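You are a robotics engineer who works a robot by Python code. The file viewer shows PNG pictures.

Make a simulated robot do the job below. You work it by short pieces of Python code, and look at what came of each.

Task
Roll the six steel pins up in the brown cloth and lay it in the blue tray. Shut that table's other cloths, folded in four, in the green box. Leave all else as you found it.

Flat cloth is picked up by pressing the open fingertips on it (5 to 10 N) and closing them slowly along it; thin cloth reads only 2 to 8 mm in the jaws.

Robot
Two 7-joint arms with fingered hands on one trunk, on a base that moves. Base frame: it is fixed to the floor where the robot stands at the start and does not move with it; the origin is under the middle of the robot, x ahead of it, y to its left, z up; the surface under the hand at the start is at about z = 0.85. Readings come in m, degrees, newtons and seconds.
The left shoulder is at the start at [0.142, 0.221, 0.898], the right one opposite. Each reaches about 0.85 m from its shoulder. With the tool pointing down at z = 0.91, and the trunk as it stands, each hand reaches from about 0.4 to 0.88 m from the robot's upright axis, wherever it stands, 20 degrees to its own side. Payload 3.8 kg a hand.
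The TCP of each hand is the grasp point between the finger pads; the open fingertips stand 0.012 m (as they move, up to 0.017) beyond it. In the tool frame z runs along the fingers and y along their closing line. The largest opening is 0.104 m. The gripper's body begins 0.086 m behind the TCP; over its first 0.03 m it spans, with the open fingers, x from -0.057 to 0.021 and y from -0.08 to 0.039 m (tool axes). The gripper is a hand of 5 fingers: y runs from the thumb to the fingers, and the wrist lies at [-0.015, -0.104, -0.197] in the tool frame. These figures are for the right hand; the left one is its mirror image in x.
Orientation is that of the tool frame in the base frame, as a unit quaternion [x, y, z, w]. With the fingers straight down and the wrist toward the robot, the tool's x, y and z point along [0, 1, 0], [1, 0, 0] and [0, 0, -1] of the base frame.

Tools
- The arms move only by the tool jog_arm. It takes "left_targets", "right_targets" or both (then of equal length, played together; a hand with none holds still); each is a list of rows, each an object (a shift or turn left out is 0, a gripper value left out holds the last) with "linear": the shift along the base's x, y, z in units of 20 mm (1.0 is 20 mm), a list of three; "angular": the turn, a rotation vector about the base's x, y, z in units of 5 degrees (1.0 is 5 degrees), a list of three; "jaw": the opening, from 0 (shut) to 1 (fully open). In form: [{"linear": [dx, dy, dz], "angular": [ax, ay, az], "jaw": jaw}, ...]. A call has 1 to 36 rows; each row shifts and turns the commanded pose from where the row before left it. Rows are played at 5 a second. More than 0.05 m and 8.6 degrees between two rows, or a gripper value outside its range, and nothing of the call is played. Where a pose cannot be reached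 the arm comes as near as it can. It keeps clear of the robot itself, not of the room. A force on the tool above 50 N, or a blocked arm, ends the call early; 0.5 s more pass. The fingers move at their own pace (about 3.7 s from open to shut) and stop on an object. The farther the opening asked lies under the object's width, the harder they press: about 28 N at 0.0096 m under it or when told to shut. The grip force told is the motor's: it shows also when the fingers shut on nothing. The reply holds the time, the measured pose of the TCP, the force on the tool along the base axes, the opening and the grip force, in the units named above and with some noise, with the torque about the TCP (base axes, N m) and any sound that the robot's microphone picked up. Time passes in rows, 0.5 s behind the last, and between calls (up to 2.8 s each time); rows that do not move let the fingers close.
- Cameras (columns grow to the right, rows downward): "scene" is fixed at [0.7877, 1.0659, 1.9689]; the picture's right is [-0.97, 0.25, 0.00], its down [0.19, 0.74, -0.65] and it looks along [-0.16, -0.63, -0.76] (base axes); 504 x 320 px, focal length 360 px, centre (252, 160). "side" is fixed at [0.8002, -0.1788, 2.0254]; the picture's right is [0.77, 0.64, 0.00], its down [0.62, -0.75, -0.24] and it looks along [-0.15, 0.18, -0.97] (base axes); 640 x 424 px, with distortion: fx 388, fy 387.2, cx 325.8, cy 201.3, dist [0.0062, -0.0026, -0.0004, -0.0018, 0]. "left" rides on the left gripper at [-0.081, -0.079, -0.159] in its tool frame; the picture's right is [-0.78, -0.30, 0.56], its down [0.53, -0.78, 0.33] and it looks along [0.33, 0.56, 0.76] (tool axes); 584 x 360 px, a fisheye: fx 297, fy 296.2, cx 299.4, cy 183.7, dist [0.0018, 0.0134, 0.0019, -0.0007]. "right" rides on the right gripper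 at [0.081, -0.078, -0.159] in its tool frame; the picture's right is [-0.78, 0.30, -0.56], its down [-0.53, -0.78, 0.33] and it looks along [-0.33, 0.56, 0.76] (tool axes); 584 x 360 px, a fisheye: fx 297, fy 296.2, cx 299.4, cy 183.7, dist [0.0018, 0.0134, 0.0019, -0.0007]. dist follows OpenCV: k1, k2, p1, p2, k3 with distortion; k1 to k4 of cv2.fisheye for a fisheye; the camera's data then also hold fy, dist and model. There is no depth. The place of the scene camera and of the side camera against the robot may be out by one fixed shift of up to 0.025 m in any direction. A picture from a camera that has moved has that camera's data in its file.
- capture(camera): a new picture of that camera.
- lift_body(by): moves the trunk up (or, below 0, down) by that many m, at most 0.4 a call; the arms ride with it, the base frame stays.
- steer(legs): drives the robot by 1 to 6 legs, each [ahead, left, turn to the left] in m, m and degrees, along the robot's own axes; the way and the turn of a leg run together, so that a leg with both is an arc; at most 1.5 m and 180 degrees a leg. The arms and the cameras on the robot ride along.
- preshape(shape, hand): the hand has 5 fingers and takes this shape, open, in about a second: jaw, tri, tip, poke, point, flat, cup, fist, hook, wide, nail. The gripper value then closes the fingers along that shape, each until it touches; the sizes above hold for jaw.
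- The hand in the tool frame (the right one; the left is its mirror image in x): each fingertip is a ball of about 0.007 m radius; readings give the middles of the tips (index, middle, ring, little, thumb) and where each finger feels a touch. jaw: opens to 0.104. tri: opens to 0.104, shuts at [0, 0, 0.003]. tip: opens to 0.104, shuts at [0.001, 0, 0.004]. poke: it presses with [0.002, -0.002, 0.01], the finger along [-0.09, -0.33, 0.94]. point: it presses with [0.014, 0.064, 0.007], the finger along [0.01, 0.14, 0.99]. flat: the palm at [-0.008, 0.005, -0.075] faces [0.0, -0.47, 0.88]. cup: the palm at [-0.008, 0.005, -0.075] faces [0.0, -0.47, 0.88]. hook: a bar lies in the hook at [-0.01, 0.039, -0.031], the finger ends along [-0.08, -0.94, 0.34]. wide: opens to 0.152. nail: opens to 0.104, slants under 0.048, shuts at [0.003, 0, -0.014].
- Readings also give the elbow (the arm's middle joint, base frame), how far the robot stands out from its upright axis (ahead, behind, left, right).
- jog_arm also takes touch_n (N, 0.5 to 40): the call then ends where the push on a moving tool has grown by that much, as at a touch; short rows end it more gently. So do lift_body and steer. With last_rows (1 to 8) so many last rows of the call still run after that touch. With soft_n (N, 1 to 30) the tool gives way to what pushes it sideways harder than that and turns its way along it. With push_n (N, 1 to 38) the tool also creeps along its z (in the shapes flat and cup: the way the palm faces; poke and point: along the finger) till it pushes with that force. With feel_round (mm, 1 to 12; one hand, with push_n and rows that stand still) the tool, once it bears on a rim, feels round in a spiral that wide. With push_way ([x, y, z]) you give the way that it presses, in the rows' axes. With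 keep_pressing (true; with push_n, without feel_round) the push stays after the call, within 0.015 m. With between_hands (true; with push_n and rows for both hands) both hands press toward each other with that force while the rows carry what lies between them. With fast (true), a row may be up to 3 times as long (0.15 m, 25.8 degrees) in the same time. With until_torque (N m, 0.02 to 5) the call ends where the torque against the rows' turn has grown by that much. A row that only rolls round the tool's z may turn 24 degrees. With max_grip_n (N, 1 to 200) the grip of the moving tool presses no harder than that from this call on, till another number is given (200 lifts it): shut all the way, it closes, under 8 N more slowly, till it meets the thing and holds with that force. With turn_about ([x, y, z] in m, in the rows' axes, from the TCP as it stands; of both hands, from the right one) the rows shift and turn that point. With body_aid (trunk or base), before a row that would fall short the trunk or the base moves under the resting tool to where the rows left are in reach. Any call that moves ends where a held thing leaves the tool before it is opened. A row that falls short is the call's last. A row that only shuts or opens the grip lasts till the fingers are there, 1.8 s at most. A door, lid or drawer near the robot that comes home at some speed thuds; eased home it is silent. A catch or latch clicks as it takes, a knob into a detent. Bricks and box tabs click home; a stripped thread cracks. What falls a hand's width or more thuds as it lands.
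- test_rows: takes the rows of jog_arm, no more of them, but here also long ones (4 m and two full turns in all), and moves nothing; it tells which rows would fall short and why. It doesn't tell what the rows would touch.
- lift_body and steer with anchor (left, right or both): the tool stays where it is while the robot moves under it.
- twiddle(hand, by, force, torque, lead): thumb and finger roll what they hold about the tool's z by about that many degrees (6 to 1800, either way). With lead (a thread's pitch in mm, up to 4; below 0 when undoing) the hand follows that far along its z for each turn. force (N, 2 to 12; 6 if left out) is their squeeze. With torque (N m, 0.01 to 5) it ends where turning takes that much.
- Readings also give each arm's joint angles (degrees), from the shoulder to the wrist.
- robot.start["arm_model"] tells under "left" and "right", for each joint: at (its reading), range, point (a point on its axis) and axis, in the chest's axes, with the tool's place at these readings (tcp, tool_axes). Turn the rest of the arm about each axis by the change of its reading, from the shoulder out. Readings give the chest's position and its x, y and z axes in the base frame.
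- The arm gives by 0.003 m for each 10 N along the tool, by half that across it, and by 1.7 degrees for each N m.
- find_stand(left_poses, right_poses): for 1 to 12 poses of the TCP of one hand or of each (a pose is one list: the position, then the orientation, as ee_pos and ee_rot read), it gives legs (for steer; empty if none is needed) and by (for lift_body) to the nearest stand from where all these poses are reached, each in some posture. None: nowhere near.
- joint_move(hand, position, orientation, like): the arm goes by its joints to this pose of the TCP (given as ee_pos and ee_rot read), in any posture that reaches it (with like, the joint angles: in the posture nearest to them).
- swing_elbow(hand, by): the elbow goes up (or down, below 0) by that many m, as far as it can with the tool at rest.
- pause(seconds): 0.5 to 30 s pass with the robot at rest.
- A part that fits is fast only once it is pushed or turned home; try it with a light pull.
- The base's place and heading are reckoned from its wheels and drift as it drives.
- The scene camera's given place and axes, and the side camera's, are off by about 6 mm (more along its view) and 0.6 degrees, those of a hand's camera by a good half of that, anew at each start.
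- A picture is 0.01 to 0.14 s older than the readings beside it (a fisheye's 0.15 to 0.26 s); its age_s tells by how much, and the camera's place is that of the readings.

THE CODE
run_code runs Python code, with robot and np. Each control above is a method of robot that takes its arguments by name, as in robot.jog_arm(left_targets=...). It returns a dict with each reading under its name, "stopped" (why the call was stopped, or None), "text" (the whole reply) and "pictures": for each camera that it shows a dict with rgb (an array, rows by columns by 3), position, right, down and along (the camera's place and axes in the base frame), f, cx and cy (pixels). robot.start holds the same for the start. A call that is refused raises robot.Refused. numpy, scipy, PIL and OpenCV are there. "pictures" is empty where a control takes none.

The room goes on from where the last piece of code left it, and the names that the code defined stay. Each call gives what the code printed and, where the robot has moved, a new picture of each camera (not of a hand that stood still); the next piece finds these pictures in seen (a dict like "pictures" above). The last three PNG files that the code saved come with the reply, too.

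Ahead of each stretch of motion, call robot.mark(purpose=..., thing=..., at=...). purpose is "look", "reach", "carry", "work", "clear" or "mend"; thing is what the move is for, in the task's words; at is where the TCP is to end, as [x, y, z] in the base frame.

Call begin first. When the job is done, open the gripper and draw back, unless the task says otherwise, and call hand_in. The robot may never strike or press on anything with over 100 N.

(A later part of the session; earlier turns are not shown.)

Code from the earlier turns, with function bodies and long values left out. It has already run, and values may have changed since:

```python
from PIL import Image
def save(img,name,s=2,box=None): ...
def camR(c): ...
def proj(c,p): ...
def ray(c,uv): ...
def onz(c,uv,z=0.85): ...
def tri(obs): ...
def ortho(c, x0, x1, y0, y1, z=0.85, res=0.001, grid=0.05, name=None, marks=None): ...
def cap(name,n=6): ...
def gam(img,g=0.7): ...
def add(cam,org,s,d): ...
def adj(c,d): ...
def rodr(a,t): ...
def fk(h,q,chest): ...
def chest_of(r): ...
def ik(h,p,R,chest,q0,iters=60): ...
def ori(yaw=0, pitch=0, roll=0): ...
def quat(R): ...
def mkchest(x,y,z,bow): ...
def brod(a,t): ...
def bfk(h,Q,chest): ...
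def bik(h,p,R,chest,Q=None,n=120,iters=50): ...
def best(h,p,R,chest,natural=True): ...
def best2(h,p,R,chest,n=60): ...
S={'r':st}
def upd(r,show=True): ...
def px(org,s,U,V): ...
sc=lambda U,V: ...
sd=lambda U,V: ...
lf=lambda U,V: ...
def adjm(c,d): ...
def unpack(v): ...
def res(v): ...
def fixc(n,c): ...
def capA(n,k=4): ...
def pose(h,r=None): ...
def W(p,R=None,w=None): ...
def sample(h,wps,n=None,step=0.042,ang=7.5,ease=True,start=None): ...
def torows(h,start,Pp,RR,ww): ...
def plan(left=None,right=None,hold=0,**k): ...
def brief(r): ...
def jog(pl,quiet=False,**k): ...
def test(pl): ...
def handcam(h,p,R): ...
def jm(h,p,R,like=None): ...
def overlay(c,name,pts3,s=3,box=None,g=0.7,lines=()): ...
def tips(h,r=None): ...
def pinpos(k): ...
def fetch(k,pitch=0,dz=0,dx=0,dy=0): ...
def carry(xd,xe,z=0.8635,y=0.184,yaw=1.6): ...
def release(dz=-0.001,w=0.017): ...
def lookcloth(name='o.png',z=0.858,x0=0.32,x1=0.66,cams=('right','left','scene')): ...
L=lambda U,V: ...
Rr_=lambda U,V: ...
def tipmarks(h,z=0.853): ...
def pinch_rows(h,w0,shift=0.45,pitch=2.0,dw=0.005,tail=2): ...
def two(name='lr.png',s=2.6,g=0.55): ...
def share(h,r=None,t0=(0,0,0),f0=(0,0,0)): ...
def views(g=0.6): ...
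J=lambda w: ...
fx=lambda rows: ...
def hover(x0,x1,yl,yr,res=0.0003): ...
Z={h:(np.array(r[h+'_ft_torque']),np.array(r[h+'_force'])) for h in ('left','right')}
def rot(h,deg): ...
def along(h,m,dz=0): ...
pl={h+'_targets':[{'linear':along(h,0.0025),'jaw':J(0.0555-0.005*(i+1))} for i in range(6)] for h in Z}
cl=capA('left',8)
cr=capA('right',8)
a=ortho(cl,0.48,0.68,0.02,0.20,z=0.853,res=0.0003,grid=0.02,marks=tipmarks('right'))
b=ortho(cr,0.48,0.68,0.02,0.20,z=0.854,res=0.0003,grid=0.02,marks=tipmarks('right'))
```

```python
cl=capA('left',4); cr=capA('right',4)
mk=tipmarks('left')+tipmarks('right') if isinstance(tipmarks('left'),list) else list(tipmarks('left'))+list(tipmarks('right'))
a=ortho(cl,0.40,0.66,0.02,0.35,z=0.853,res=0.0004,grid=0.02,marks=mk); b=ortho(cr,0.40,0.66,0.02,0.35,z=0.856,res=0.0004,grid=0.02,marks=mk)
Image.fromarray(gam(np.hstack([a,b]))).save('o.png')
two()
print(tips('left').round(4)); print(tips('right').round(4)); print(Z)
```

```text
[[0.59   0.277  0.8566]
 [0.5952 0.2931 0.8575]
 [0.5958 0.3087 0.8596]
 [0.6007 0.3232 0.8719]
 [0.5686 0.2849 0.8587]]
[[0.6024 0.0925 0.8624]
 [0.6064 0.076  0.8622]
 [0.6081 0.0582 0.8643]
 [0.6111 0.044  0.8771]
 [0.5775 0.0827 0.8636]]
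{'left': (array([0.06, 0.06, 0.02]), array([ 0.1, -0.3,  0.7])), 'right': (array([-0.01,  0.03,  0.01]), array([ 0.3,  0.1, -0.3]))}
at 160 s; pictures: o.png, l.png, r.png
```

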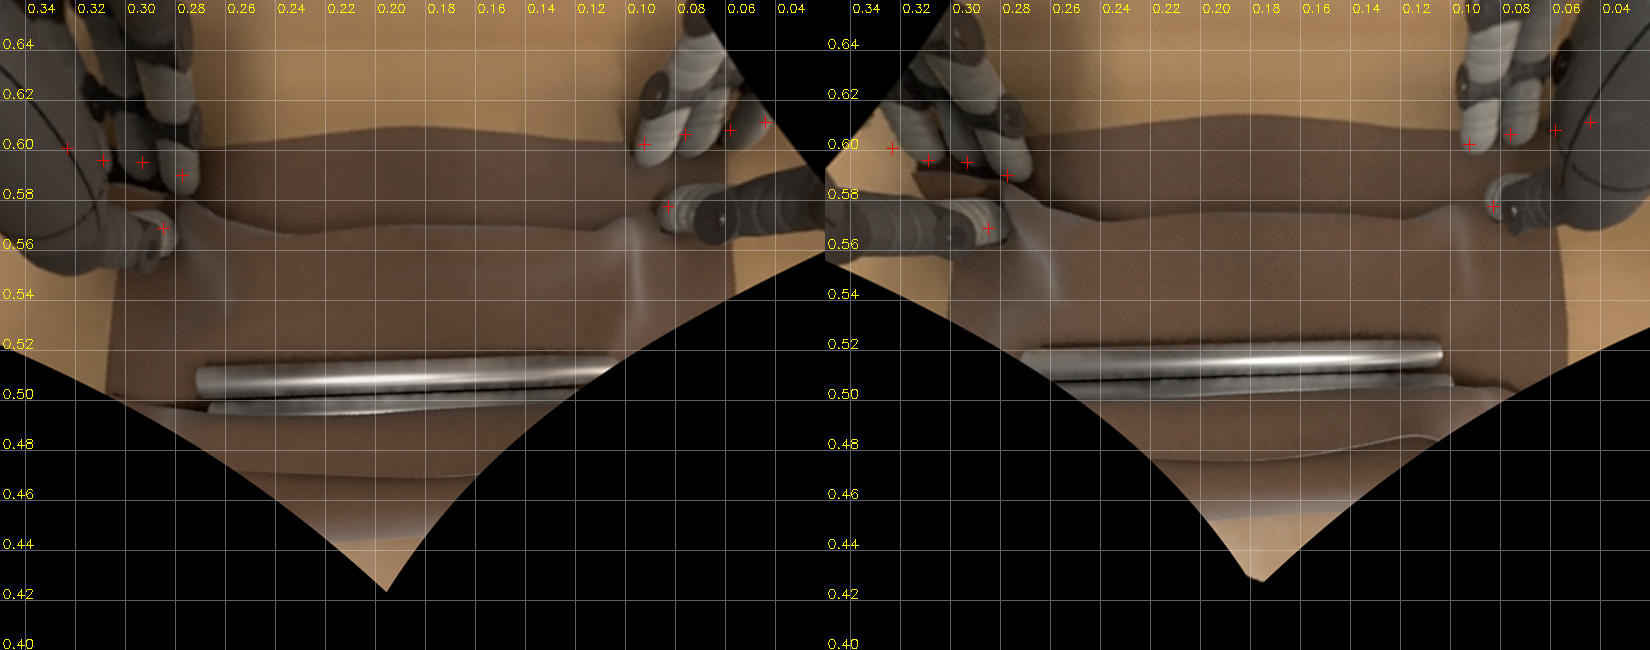

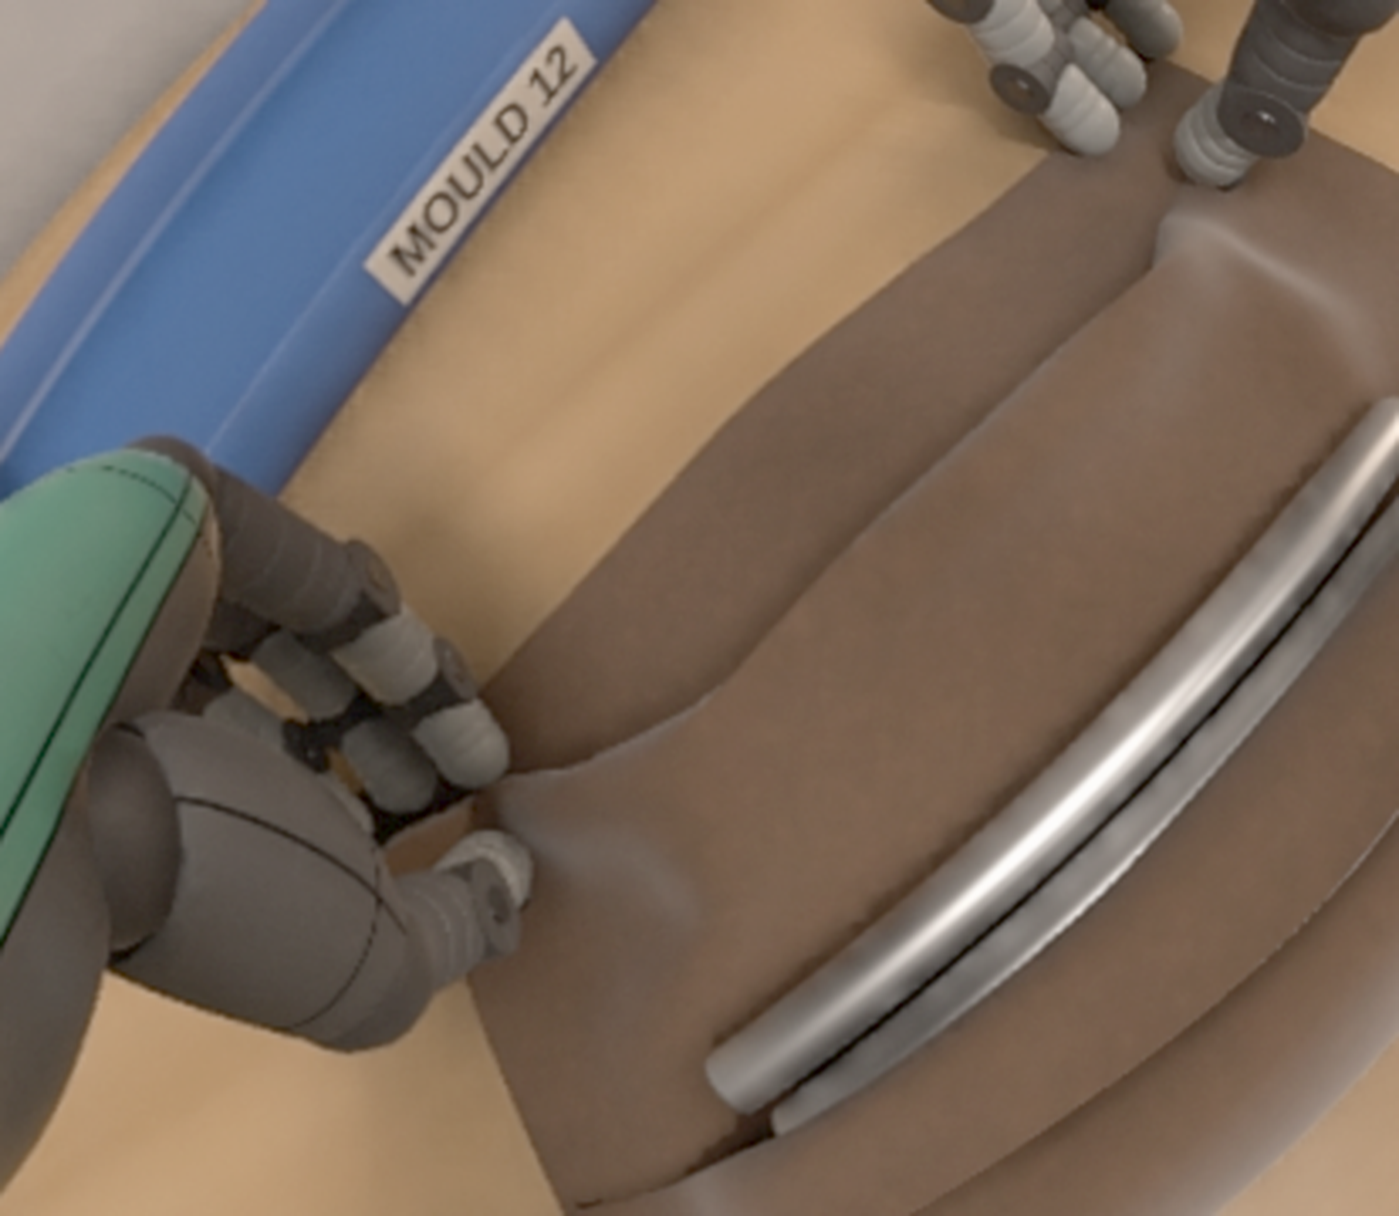

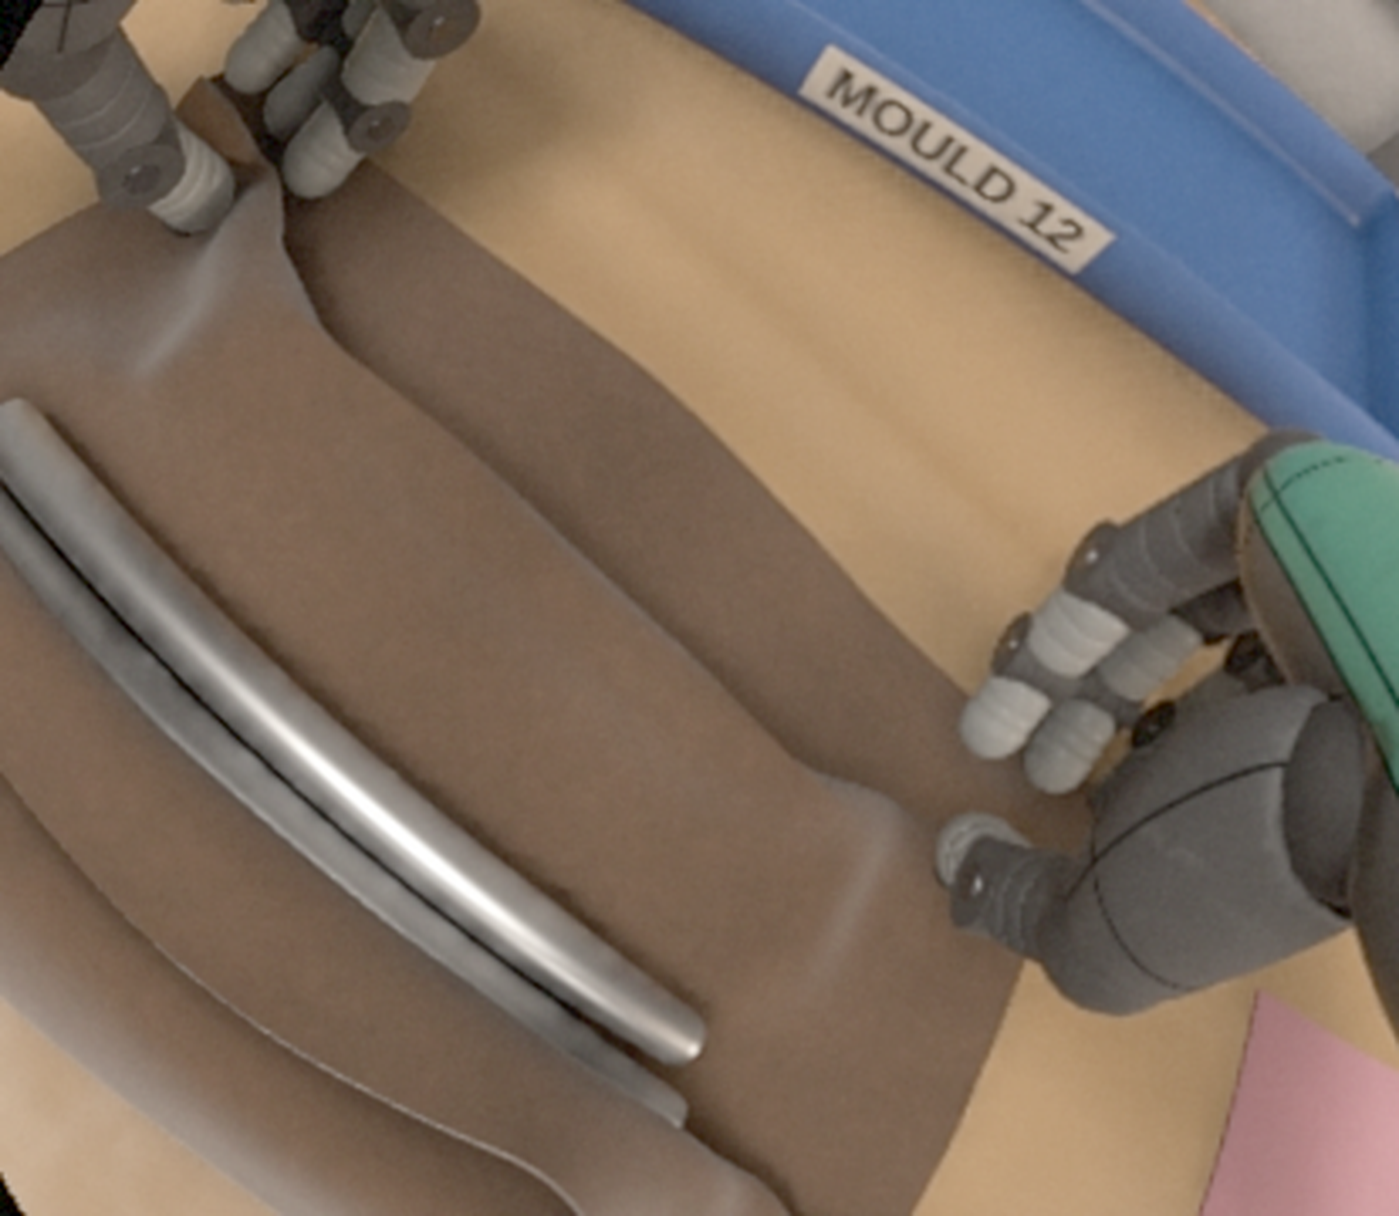

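```python
ch=chest_of(S['r'])
for h in ('left','right'): share(h,t0=Z[h][0],f0=Z[h][1])
for yaw in (45,60,75,90):
    for x in (0.39,0.47,0.53,0.61):
        print(yaw,x,best('left',[x,0.27,0.875],ori(-yaw),ch),best('right',[x,0.10,0.875],ori(yaw),ch))
print({k:v for k,v in robot.start['arm_model']['left'].items() if k!='joints'} if isinstance(robot.start['arm_model']['left'],dict) else robot.start['arm_model']['left'])
```

```text
left F [0.  1.  4.3] centre of push x -0.0093 y 0.0158 thumb share -0.12 tips z [0.0029 0.0021 0.     0.0008] y [ 0.0118  0.0141 -0.0106]
right F [-0.2  0.1  5.1] centre of push x -0.0049 y 0.0037 thumb share 0.43 tips z [0.0024 0.0025 0.0003 0.0014] y [ 0.0146  0.0157 -0.0117]
45 0.39 (array([ 11.,  28., -26., 116.,  36., -72.,  -9.]), 28, array([0.06, 0.53, 0.99])) (array([ 52.,  53., -75., 116.,  48., -49.,  22.]), 28, array([ 0.15, -0.26,  1.12]))
45 0.47 (array([ 28.,  28., -33.,  99.,  44., -67., -11.]), 45, array([0.13, 0.52, 1.02])) (array([ 49.,  42., -64.,  98.,  55., -52.,   5.]), 46, array([ 0.17, -0.21,  1.09]))
45 0.53 (array([ 67.,  38., -82.,  83.,  71., -42.,  -0.]), 61, array([0.22, 0.56, 1.14])) (array([ 66.,  37., -80.,  82.,  70., -44.,  -0.]), 60, array([ 0.22, -0.19,  1.14]))
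45 0.61 (array([ 77.,  24., -93.,  53.,  97., -38., -22.]), 47, array([0.26, 0.49, 1.17])) (array([ 76.,  22., -92.,  52.,  96., -39., -22.]), 45, array([ 0.26, -0.12,  1.16]))
60 0.39 (array([ 15.,  29., -26., 112.,  49., -74., -26.]), 32, array([0.08, 0.53, 1.  ])) (array([ 50.,  52., -71., 111.,  64., -48.,  -5.]), 33, array([ 0.15, -0.25,  1.12]))
60 0.47 (array([ 39.,  36., -46.,  93.,  64., -62., -25.]), 51, array([0.16, 0.55, 1.06])) (array([ 50.,  40., -62.,  92.,  70., -53., -20.]), 52, array([ 0.18, -0.21,  1.09]))
60 0.53 (array([ 53.,  32., -58.,  75.,  74., -56., -31.]), 55, array([0.21, 0.53, 1.09])) (array([ 73.,  35., -90.,  75.,  95., -41., -28.]), 57, array([ 0.23, -0.18,  1.16]))
60 0.61 (array([  80.,   18., -101.,   40.,  -56.,   44.,  126.]), 38, array([0.27, 0.46, 1.18])) (array([ 72.,  16., -78.,  38., -79.,  51., 129.]), 36, array([ 0.26, -0.09,  1.15]))
75 0.39 (array([ 34.,  44., -48., 106.,  72., -63., -34.]), 38, array([0.13, 0.59, 1.07])) (array([ 54.,  50., -72., 105.,  80., -50., -30.]), 39, array([ 0.16, -0.25,  1.12]))
75 0.47 (array([ 63.,  42., -78.,  86.,  93., -51., -42.]), 58, array([0.2 , 0.58, 1.14])) (array([ 64.,  40., -79.,  85.,  93., -50., -42.]), 59, array([ 0.21, -0.21,  1.14]))
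75 0.53 (array([ 70.,  32., -82.,  66., 104., -52., -53.]), 55, array([0.24, 0.53, 1.15])) (array([ 71.,  31., -85.,  65., 105., -51., -53.]), 54, array([ 0.24, -0.16,  1.15]))
75 0.61 None None
90 0.39 (array([ 68.,  50., -88.,  99., 101., -49., -52.]), 45, array([0.19, 0.61, 1.16])) (array([ 51.,  45., -66.,  99.,  88., -61., -50.]), 45, array([ 0.17, -0.23,  1.11]))
90 0.47 (array([ 68.,  38., -81.,  77., 105., -58., -63.]), 57, array([0.22, 0.56, 1.15])) (array([ 68.,  36., -82.,  77., 105., -58., -62.]), 57, array([ 0.22, -0.19,  1.14]))
90 0.53 (array([ 70.,  26., -80.,  55., -71.,  64., 107.]), 49, array([0.25, 0.5 , 1.15])) (array([ 75.,  25., -89.,  54., -62.,  60., 105.]), 48, array([ 0.26, -0.14,  1.16]))
90 0.61 None None
{'at': [-47.66, 74.51, 140.65, 120.08, 110.76, -111.44, 20.74], 'range': [[-66.0, 170.0], [-23.0, 147.0], [-147.0, 147.0], [2.0, 144.0], [-164.0, 164.0], [-115.0, 115.0], [-172.0, 172.0]], 'point': [[0.0396, 0.152, 0.0001], [0.0396, 0.221, 0.0001], [0.0223, 0.3054, -0.0156], [-0.0201, 0.5074, -0.0233], [-0.0222, 0.4993, 0.0854], [-0.0135, 0.4242, 0.2953], [0.0362, 0.4242, 0.2718]], 'axis': [[0.0001, -1.0, -0.0001], [0.6738, 0.0001, -0.7389], [0.1974, -0.9637, 0.1798], [0.9779, 0.2066, 0.0337], [-0.0387, 0.3366, -0.9409], [-0.1543, -0.9323, -0.3272], [-0.9048, 0.0003, 0.4258]], 'slides': [False, False, False, False, False, False, False], 'tcp': [0.1708, 0.4094, 0.1694], 'tool_axes': [[0.0038, 1.0, 0.0073], [0.8846, -0.0067, 0.4663], [0.4664, 0.0047, -0.8846]]}
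at 160 s; pictures: none, as the robot has not moved
```

```python
print(ch)
import copy
def shifted(ch,d):
    return (np.array(ch[0])+np.array(d),)+tuple(ch[1:])
for dx in (0.08,0.12):
    c2=shifted(ch,[dx,0,0]); print('dx',dx)
    for yaw,x,z in ((75,0.39,0.90),(75,0.47,0.88),(75,0.61,0.862),(85,0.61,0.862),(85,0.40,0.90)):
        print(yaw,x,best('left',[x,0.28,z],ori(-yaw),c2),best('right',[x,0.09,z],ori(yaw),c2))
    for p,R,nm in (([0.47,0.185,0.862],ori(0),'grip'),([0.47,0.185,0.862],ori(0,20),'grip+20'),([0.50,0.185,0.862],ori(0,-30),'grip-30'),([0.79,0.205,0.87],ori(15,0),'tray'),([0.79,0.205,0.87],ori(15,15),'tray15'),([0.79,0.205,0.94],ori(15,15),'tray hi')):
        print(nm,best('left',p,R,c2),best('right',p,R,c2))
```

```text
(array([-0.0457,  0.1817,  1.2489]), array([[ 0.9988,  0.0038,  0.0496],
       [-0.0038,  1.    , -0.0001],
       [-0.0496, -0.0001,  0.9988]]))
dx 0.08
75 0.39 (array([  5.,  32., -18., 125.,  57., -83., -37.]), 19, array([0.11, 0.55, 1.  ])) (array([ 60.,  63., -83., 125.,  76., -45., -17.]), 19, array([ 0.21, -0.29,  1.16]))
75 0.47 (array([ 34.,  46., -47., 107.,  73., -63., -35.]), 37, array([0.21, 0.6 , 1.07])) (array([ 51.,  51., -68., 106.,  81., -52., -31.]), 38, array([ 0.23, -0.25,  1.12]))
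75 0.61 (array([ 60.,  30., -66.,  65.,  92., -59., -55.]), 53, array([0.3 , 0.53, 1.11])) (array([ 74.,  31., -92.,  64., 112., -48., -57.]), 52, array([ 0.32, -0.17,  1.16]))
85 0.61 (array([ 67.,  28., -76.,  57., -75.,  61., 111.]), 51, array([0.32, 0.51, 1.13])) (array([ 71.,  27., -84.,  56., 112., -58., -70.]), 50, array([ 0.33, -0.15,  1.15]))
85 0.4 (array([ 33.,  55., -50., 120.,  79., -62., -38.]), 24, array([0.18, 0.63, 1.1 ])) (array([ 56.,  60., -76., 119.,  85., -51., -35.]), 25, array([ 0.21, -0.28,  1.15]))
grip (array([ 67.,  29., -97., 111.,  24., -80.,  93.]), 33, array([0.32, 0.52, 1.13])) (array([  82.,   24., -112.,  110.,   32.,  -74.,  104.]), 34, array([ 0.34, -0.13,  1.19]))
grip+20 (array([ 29.,  28., -72., 115., -22., -80.,  77.]), 29, array([0.2 , 0.51, 1.01])) (array([ 42.,  28., -85., 113., -16., -84.,  87.]), 31, array([ 0.25, -0.15,  1.04]))
grip-30 (array([  80.,   20., -100.,   83., -107.,   72., -113.]), 43, array([0.35, 0.47, 1.18])) (array([  79.,   18.,  -98.,   81., -108.,   73., -113.]), 41, array([ 0.35, -0.1 ,  1.17]))
tray None None
tray15 None None
tray hi (array([  79.,  -15.,  -91.,   11., -144.,   45., -113.]), 8, array([0.34, 0.3 , 1.18])) (array([  80.,   -9.,  -94.,   17., -113.,   27., -154.]), 14, array([0.35, 0.03, 1.18]))
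dx 0.12
75 0.39 (array([  -9.,    4.,   -5.,  133.,   38., -102.,  -55.]), 11, array([0.08, 0.42, 0.96])) (array([ 61.,  68., -88., 133.,  69., -42., -11.]), 11, array([ 0.23, -0.3 ,  1.18]))
75 0.47 (array([ 18.,  42., -33., 115.,  65., -70., -35.]), 29, array([0.2 , 0.59, 1.03])) (array([ 56.,  57., -78., 115.,  79., -46., -25.]), 29, array([ 0.26, -0.27,  1.14]))
75 0.61 (array([ 57.,  38., -68.,  78.,  90., -56., -48.]), 59, array([0.32, 0.56, 1.11])) (array([ 68.,  38., -84.,  78., 100., -48., -48.]), 61, array([ 0.34, -0.2 ,  1.14]))
85 0.61 (array([ 63.,  36., -74.,  72., 100., -59., -61.]), 56, array([0.34, 0.55, 1.13])) (array([ 65.,  35., -78.,  72., 102., -57., -61.]), 58, array([ 0.34, -0.18,  1.13]))
85 0.4 (array([ 16.,  53., -36., 128.,  72., -68., -37.]), 16, array([0.18, 0.62, 1.07])) (array([ 56.,  64., -79., 127.,  81., -48., -30.]), 17, array([ 0.24, -0.29,  1.16]))
grip (array([ 56.,  31., -90., 118.,  16., -87.,  89.]), 26, array([0.33, 0.53, 1.09])) (array([  72.,   27., -105.,  116.,   25.,  -83.,  101.]), 28, array([ 0.37, -0.15,  1.14]))
grip+20 (array([  -6.,   12.,  -47.,  120.,  138.,   67., -127.]), 24, array([0.09, 0.44, 0.96])) (array([ 43.,  29., -91., 119., -17., -89.,  91.]), 25, array([ 0.29, -0.16,  1.04]))
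grip-30 (array([  80.,   23., -101.,   93.,   70.,  -73.,   74.]), 42, array([0.39, 0.49, 1.18])) (array([  81.,   21., -103.,   91.,   71.,  -71.,   75.]), 44, array([ 0.39, -0.12,  1.18]))
tray None None
tray15 (array([ 67.,  -3., -81.,  36.,  13., -53.,  79.]), 20, array([0.38, 0.36, 1.13])) (array([ 71.,   1., -89.,  38.,  36., -29.,  50.]), 24, array([ 0.38, -0.02,  1.14]))
tray hi (array([ 77.,   4., -88.,  50.,  25., -62.,  80.]), 27, array([0.4 , 0.39, 1.17])) (array([ 73.,   7., -79.,  51.,  35., -40.,  46.]), 30, array([ 0.39, -0.05,  1.15]))
at 160 s; pictures: none, as the robot has not moved
```

```python
def tip_t(h,which,w):
    s=1 if h=='right' else -1
    return {'index':np.array([0.006*s,w/2+0.007,0.004]),'middle':np.array([-0.011*s,w/2+0.007,0.004]),'thumb':np.array([0,-w/2-0.008,0.003])}[which]
def tcp_for(h,which,xy,z,R,w):
    o=R@tip_t(h,which,w); return np.array([xy[0]-o[0],xy[1]-o[1],z])
RL,RR_=ori(-65),ori(65)
pL=tcp_for('left','index',(0.479,0.238),0.902,RL,0.04); pR=tcp_for('right','index',(0.487,0.135),0.906,RR_,0.04)
print(pL,pR)
print(test(plan(left=[W([0.59,0.284,0.895],ori(-15),0.04),W(pL+[0.02,0,0.01],ori(-55)),W(pL,RL),W(pL+[0.06,0,-0.02]),W([0.60,0.275,0.862])],right=[W([0.60,0.083,0.899],ori(15),0.04),W(pR+[0.02,0,0.01],ori(55)),W(pR,RR_),W(pR+[0.06,0,-0.02]),W([0.61,0.09,0.866])])))
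robot.mark(purpose='work',thing='brown cloth',at=[0.597,0.284,0.861])
L=[{'linear':[0.0045/0.02,0,0],'jaw':J(0.02+0.005*(i+1))} for i in range(4)]
Rr=[{'linear':[0.004/0.02,0,0],'jaw':J(0.022+0.0045*(i+1))} for i in range(4)]
L[0]['angular']=rot('left',-2); Rr[0]['angular']=rot('right',-2)
r=jog(dict(left_targets=L,right_targets=Rr),push_n=4)
views();
```

```text
[0.473 0.265 0.902] [0.481 0.108 0.906]
every row is in reach
left fingertips at the last pose, as now bent (base frame): [[0.6, 0.261, 0.856], [0.617, 0.266, 0.856], [0.63, 0.275, 0.859], [0.644, 0.28, 0.871], [0.594, 0.287, 0.857]]
right fingertips at the last pose, as now bent (base frame): [[0.611, 0.106, 0.86], [0.627, 0.099, 0.86], [0.64, 0.089, 0.863], [0.655, 0.085, 0.875], [0.604, 0.077, 0.862]]
None
t=161.5 stopped=None
 left pos [0.5961 0.2835 0.8618] F [-2.0, 0.2, 5.8] w 0.0442 g 0.1 q [ 46  15 -40  68  23 -63  21] el [0.21 0.46 1.05]
 right pos [0.6051 0.084  0.8673] F [-1.9, 0.0, 7.8] w 0.0435 g 5.6 q [ 48  13 -40  64  24 -63  20] el [ 0.22 -0.09  1.06]
  | left joints allow a turn about the tool's z of: [60.0, -70.0]
  | right joints allow a turn about the tool's z of: [70.0, -50.0]
at 162 s; pictures: scene, right, left, side, fix.png, hands.png
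```

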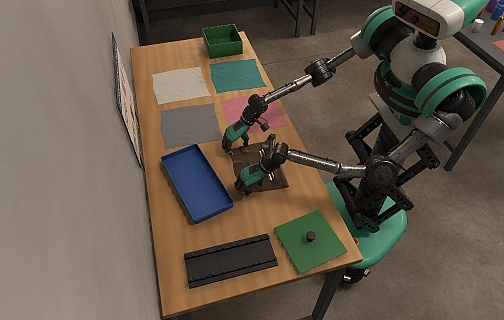

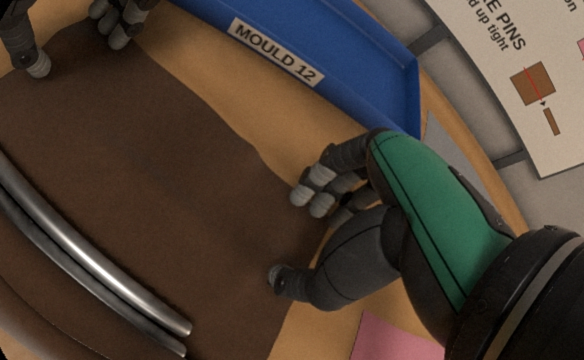

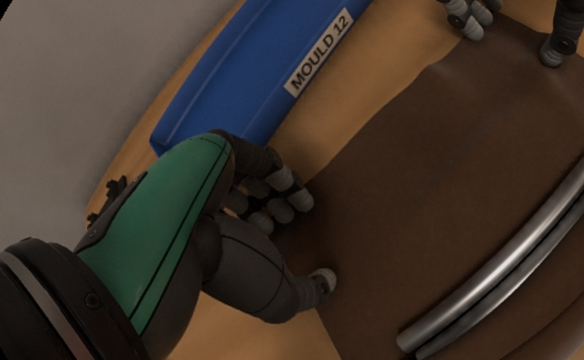

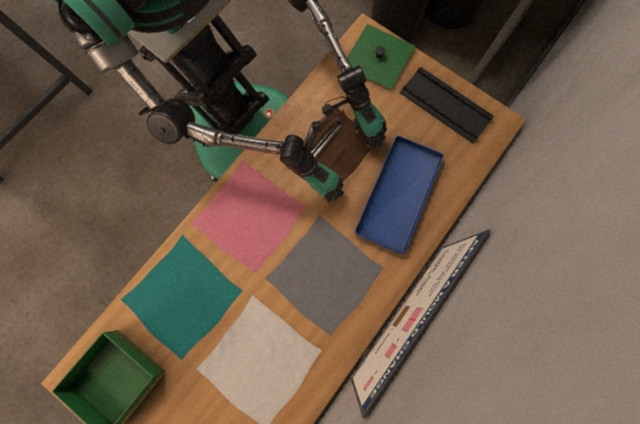

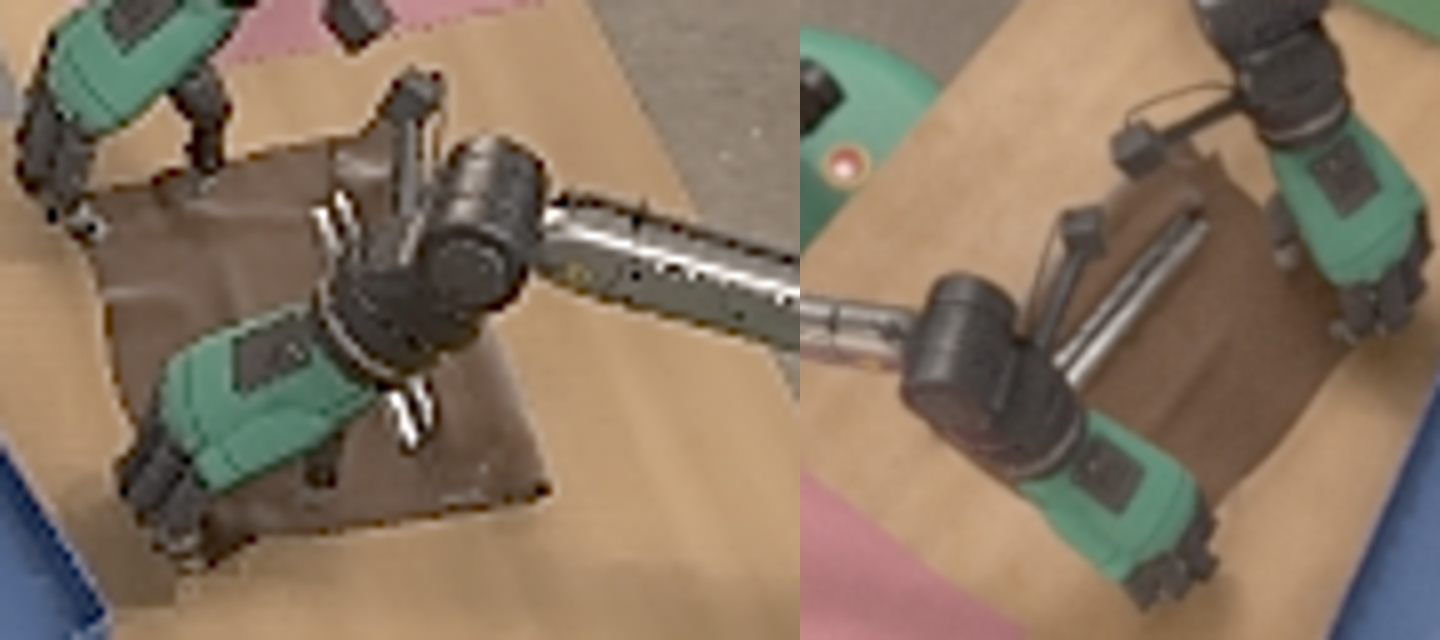

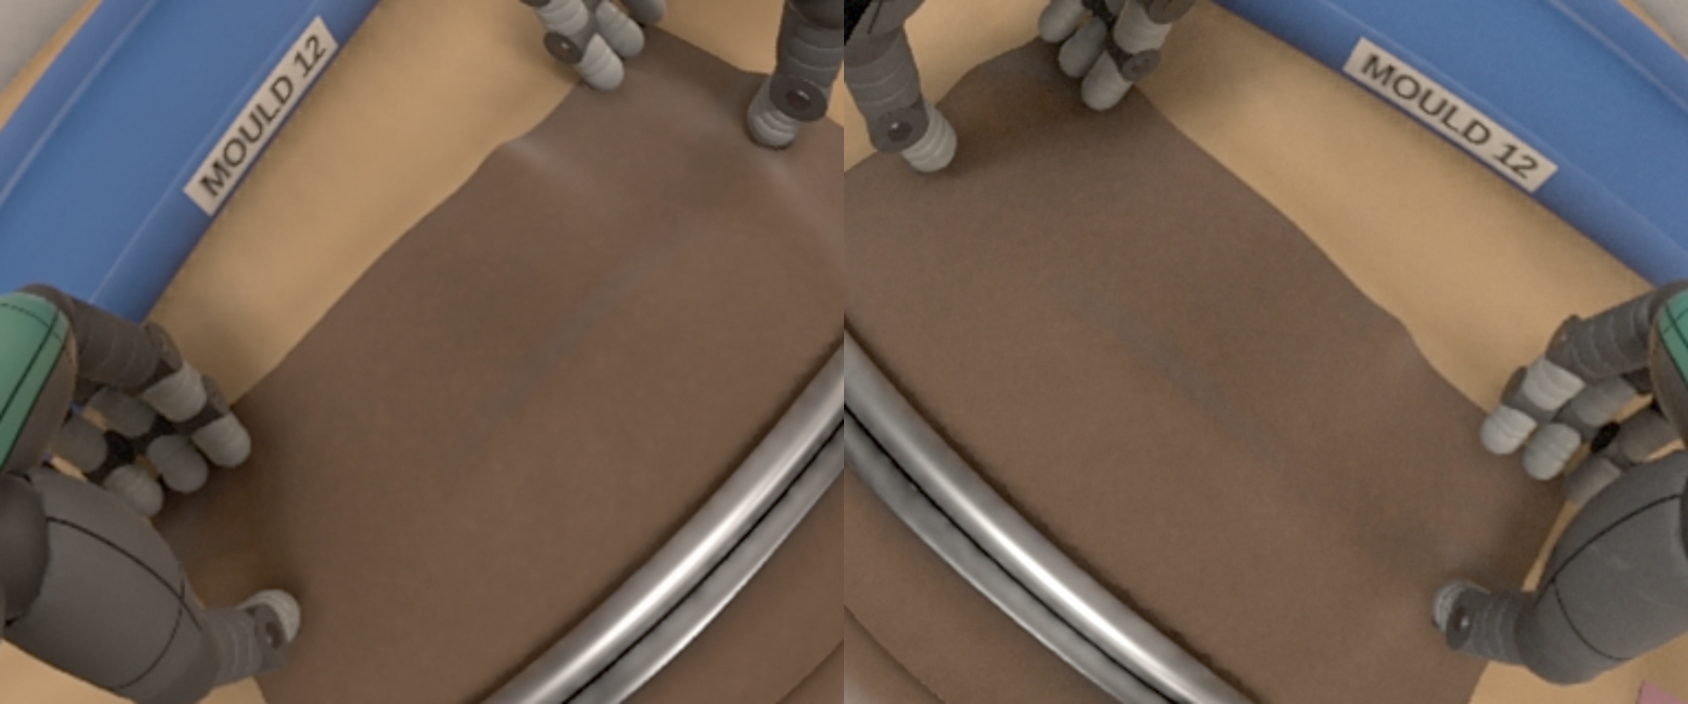

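```python
cl=capA('left',4); cr=capA('right',4)
mk=list(tipmarks('left'))+list(tipmarks('right'))
a=ortho(cl,0.40,0.68,0.02,0.35,z=0.851,res=0.0004,grid=0.02,marks=mk); b=ortho(cr,0.40,0.68,0.02,0.35,z=0.855,res=0.0004,grid=0.02,marks=mk)
Image.fromarray(gam(np.hstack([a,b]))).save('o.png')
save(gam(cr['rgb'],0.8),'sign.png',5,(440,0,584,190))
```

```text
at 162 s; pictures: o.png, sign.png
```

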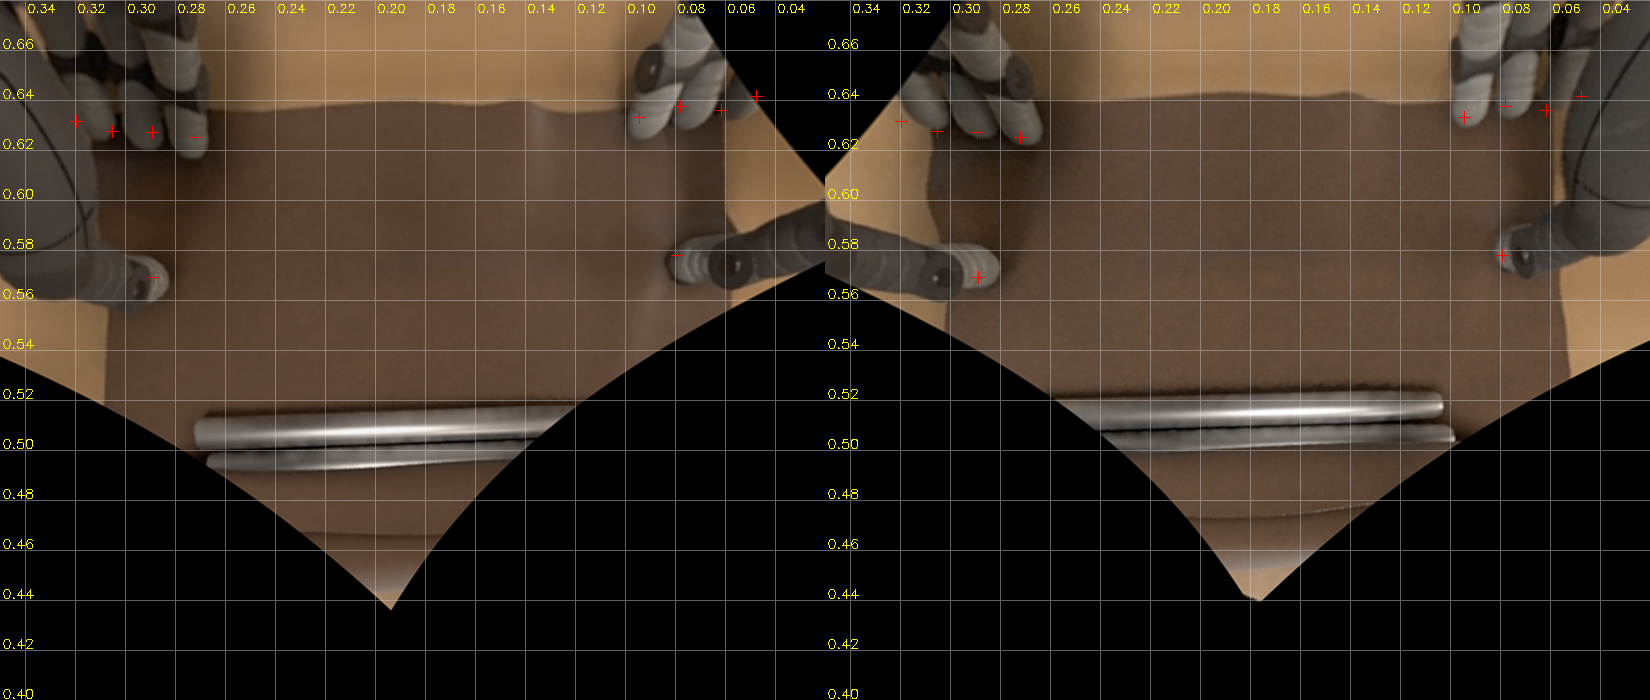

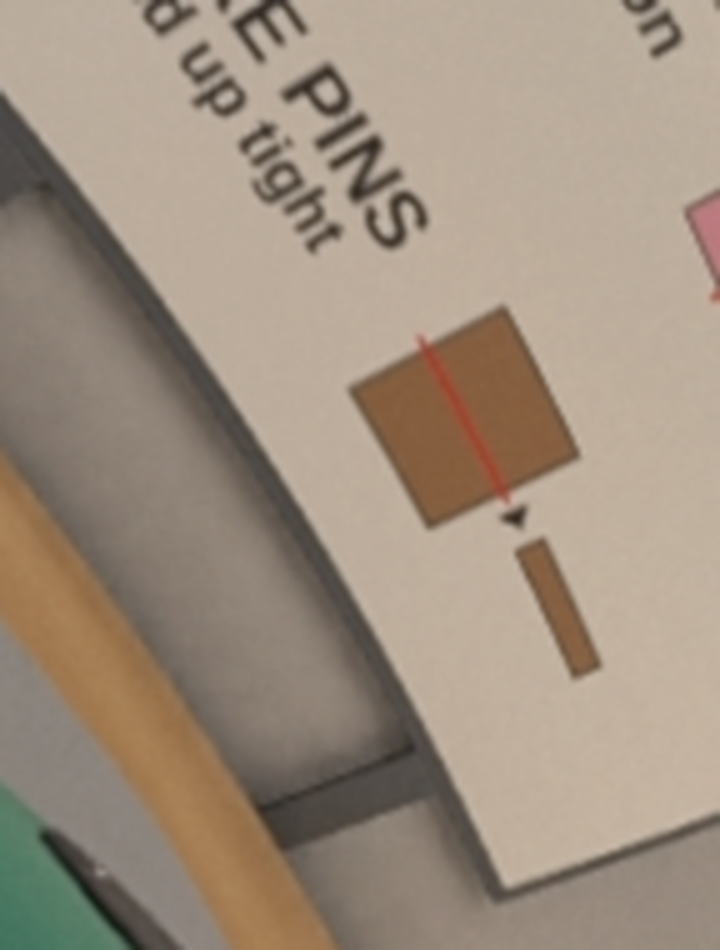

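```python
pL=tcp_for('left','index',(0.477,0.238),0.903,RL,0.04); pR=tcp_for('right','index',(0.486,0.135),0.907,RR_,0.04)
robot.mark(purpose='reach',thing='brown cloth',at=[float(x) for x in pL])
l0=pose('left')[0]; r0=pose('right')[0]
pl=plan(left=[W(l0+[-0.003,0,0.03],ori(-13),0.04),W(pL+[0.03,0.005,0.014],ori(-52)),W(pL,RL)],right=[W(r0+[-0.003,0,0.03],ori(13),0.04),W(pR+[0.03,-0.005,0.014],ori(52)),W(pR,RR_)])
r=jog(pl)
cl,cr,cn,cs_=views()
mk=list(tipmarks('left'))+list(tipmarks('right'))
a=ortho(cl,0.40,0.68,0.02,0.35,z=0.868,res=0.0004,grid=0.02,marks=mk); b=ortho(cr,0.40,0.68,0.02,0.35,z=0.872,res=0.0004,grid=0.02,marks=mk)
Image.fromarray(gam(np.hstack([a,b]))).save('o.png')
```

```text
t=162.5 stopped=stopped in row 3 (right hand): the held thing left the tool; the commanded pose is now the measured one
 left pos [0.5811 0.2827 0.8985] F [0.5, -0.2, 0.0] w 0.0417 g 0.1 q [ 45  20 -38  77  33 -65  10] el [0.2  0.48 1.05]
 right pos [0.5893 0.0845 0.9016] F [0.1, 0.4, -0.2] w 0.0394 g 0.0 q [ 47  18 -39  74  32 -65   9] el [ 0.21 -0.11  1.06]
  | left joints allow a turn about the tool's z of: [60.0, -100.0]
  | right joints allow a turn about the tool's z of: [100.0, -60.0]
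  | stopped in row 3 (right hand): the held thing left the tool; the commanded pose is now the measured one
at 162 s; pictures: scene, right, left, side, fix.png, hands.png, o.png
```

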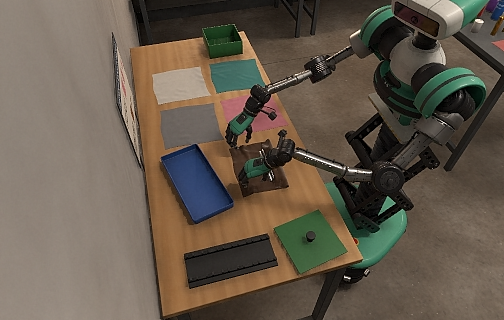

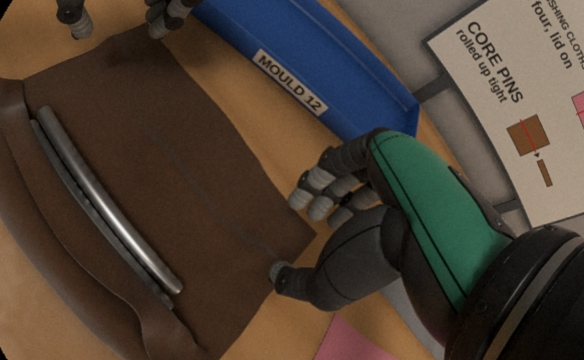

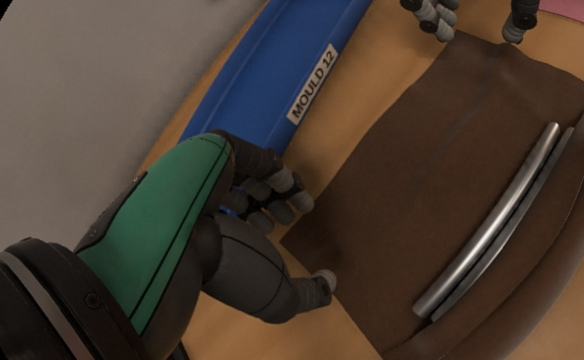

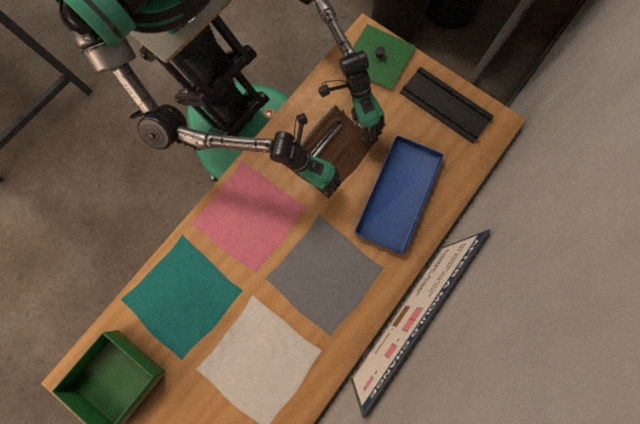

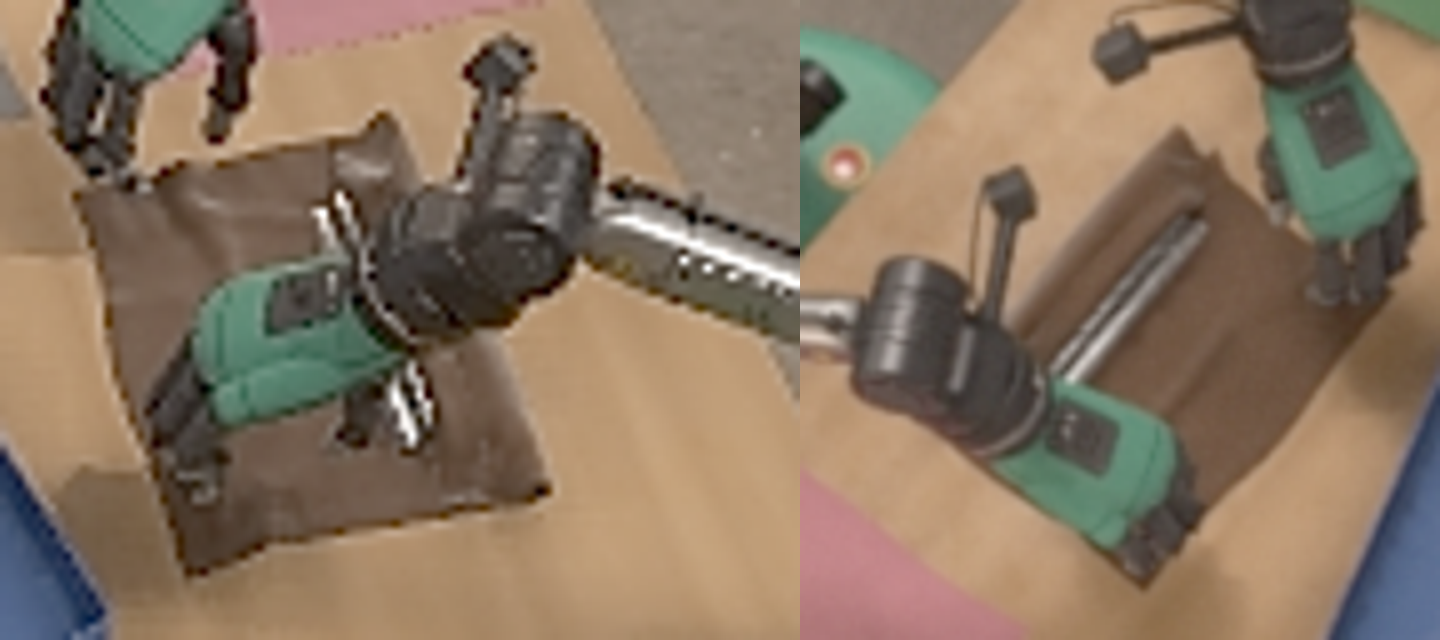

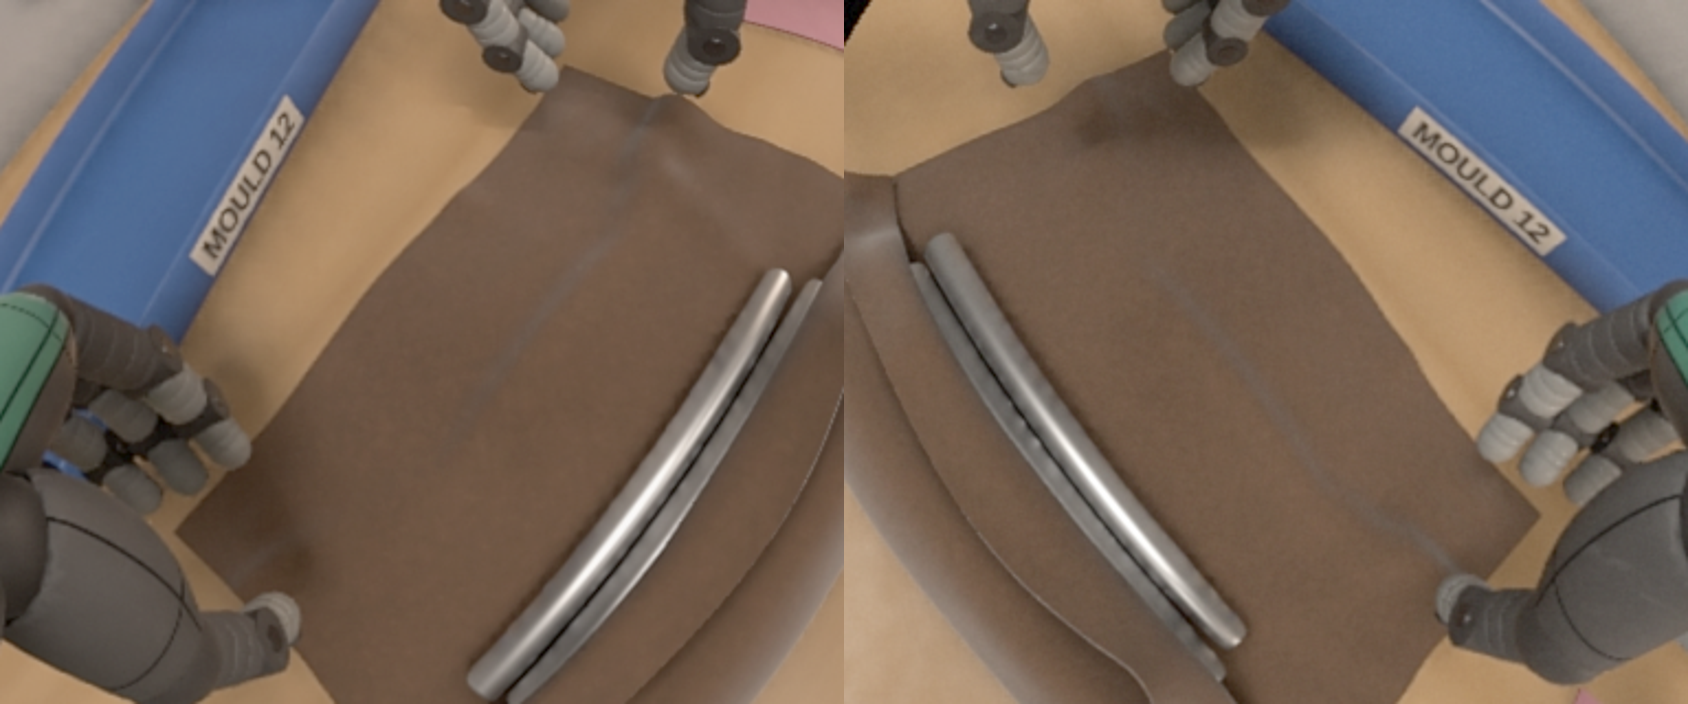

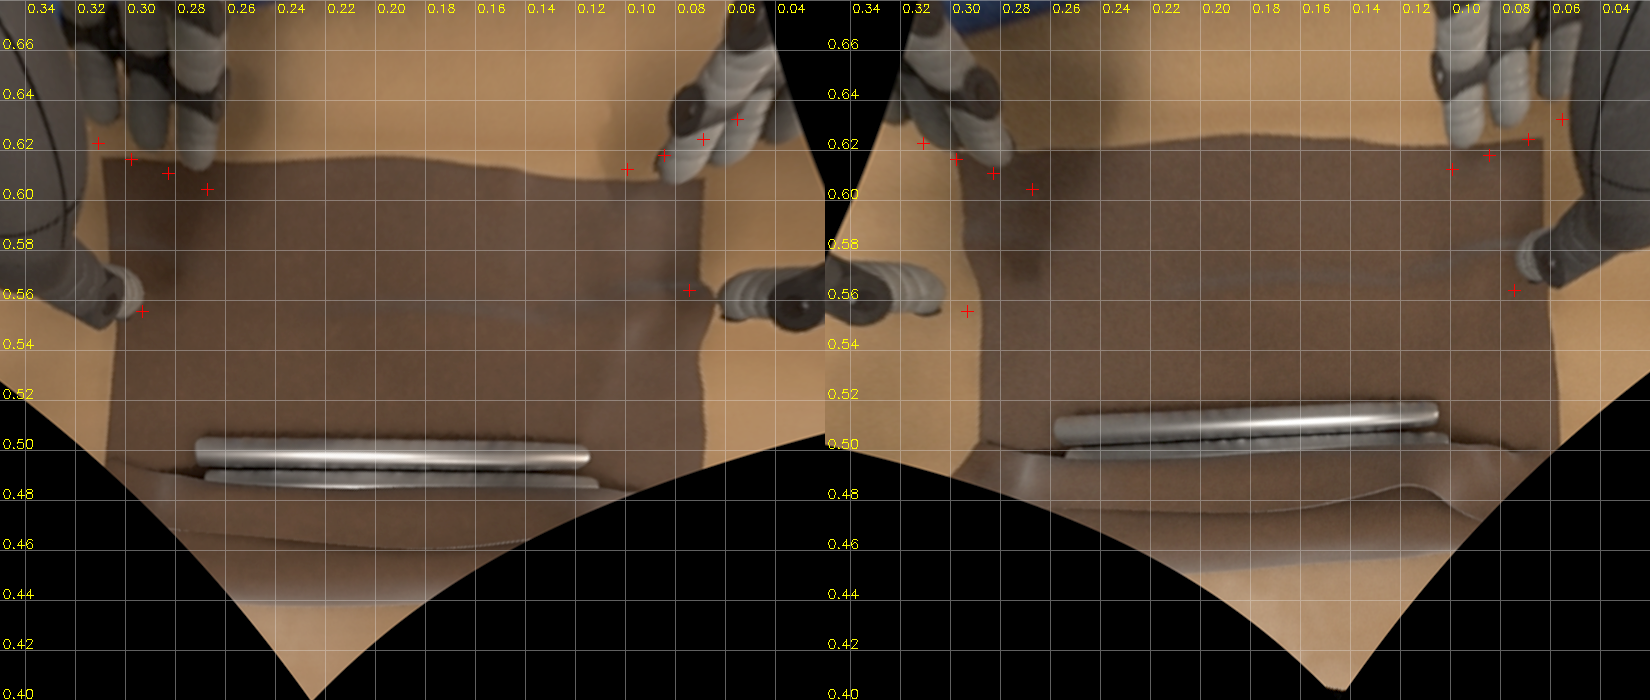

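```python
c=robot.capture(camera='left'); print({k:v for k,v in c['pictures']['left'].items() if k!='rgb'}); print(c.get('time'), c['text'][:600])
cl=capA('left',4); cr=capA('right',4)
mk=list(tipmarks('left'))+list(tipmarks('right'))
a=ortho(cl,0.40,0.68,0.02,0.35,z=0.857,res=0.0004,grid=0.02,marks=mk); b=ortho(cr,0.40,0.68,0.02,0.35,z=0.861,res=0.0004,grid=0.02,marks=mk)
Image.fromarray(gam(np.hstack([a,b]))).save('o.png')
```

```text
{'position': array([0.4792, 0.2364, 1.0584]), 'right': array([-0.5644, -0.614 , -0.5518]), 'down': array([-0.5281,  0.7824, -0.3304]), 'along': array([ 0.6346,  0.1048, -0.7657]), 'f': 297.0, 'cx': 299.4, 'cy': 183.7, 'fy': 296.2, 'dist': array([ 0.0018,  0.0134,  0.0019, -0.0007]), 'model': 'fisheye', 'age_s': 0.257}
None taken
at 162 s; pictures: o.png
```

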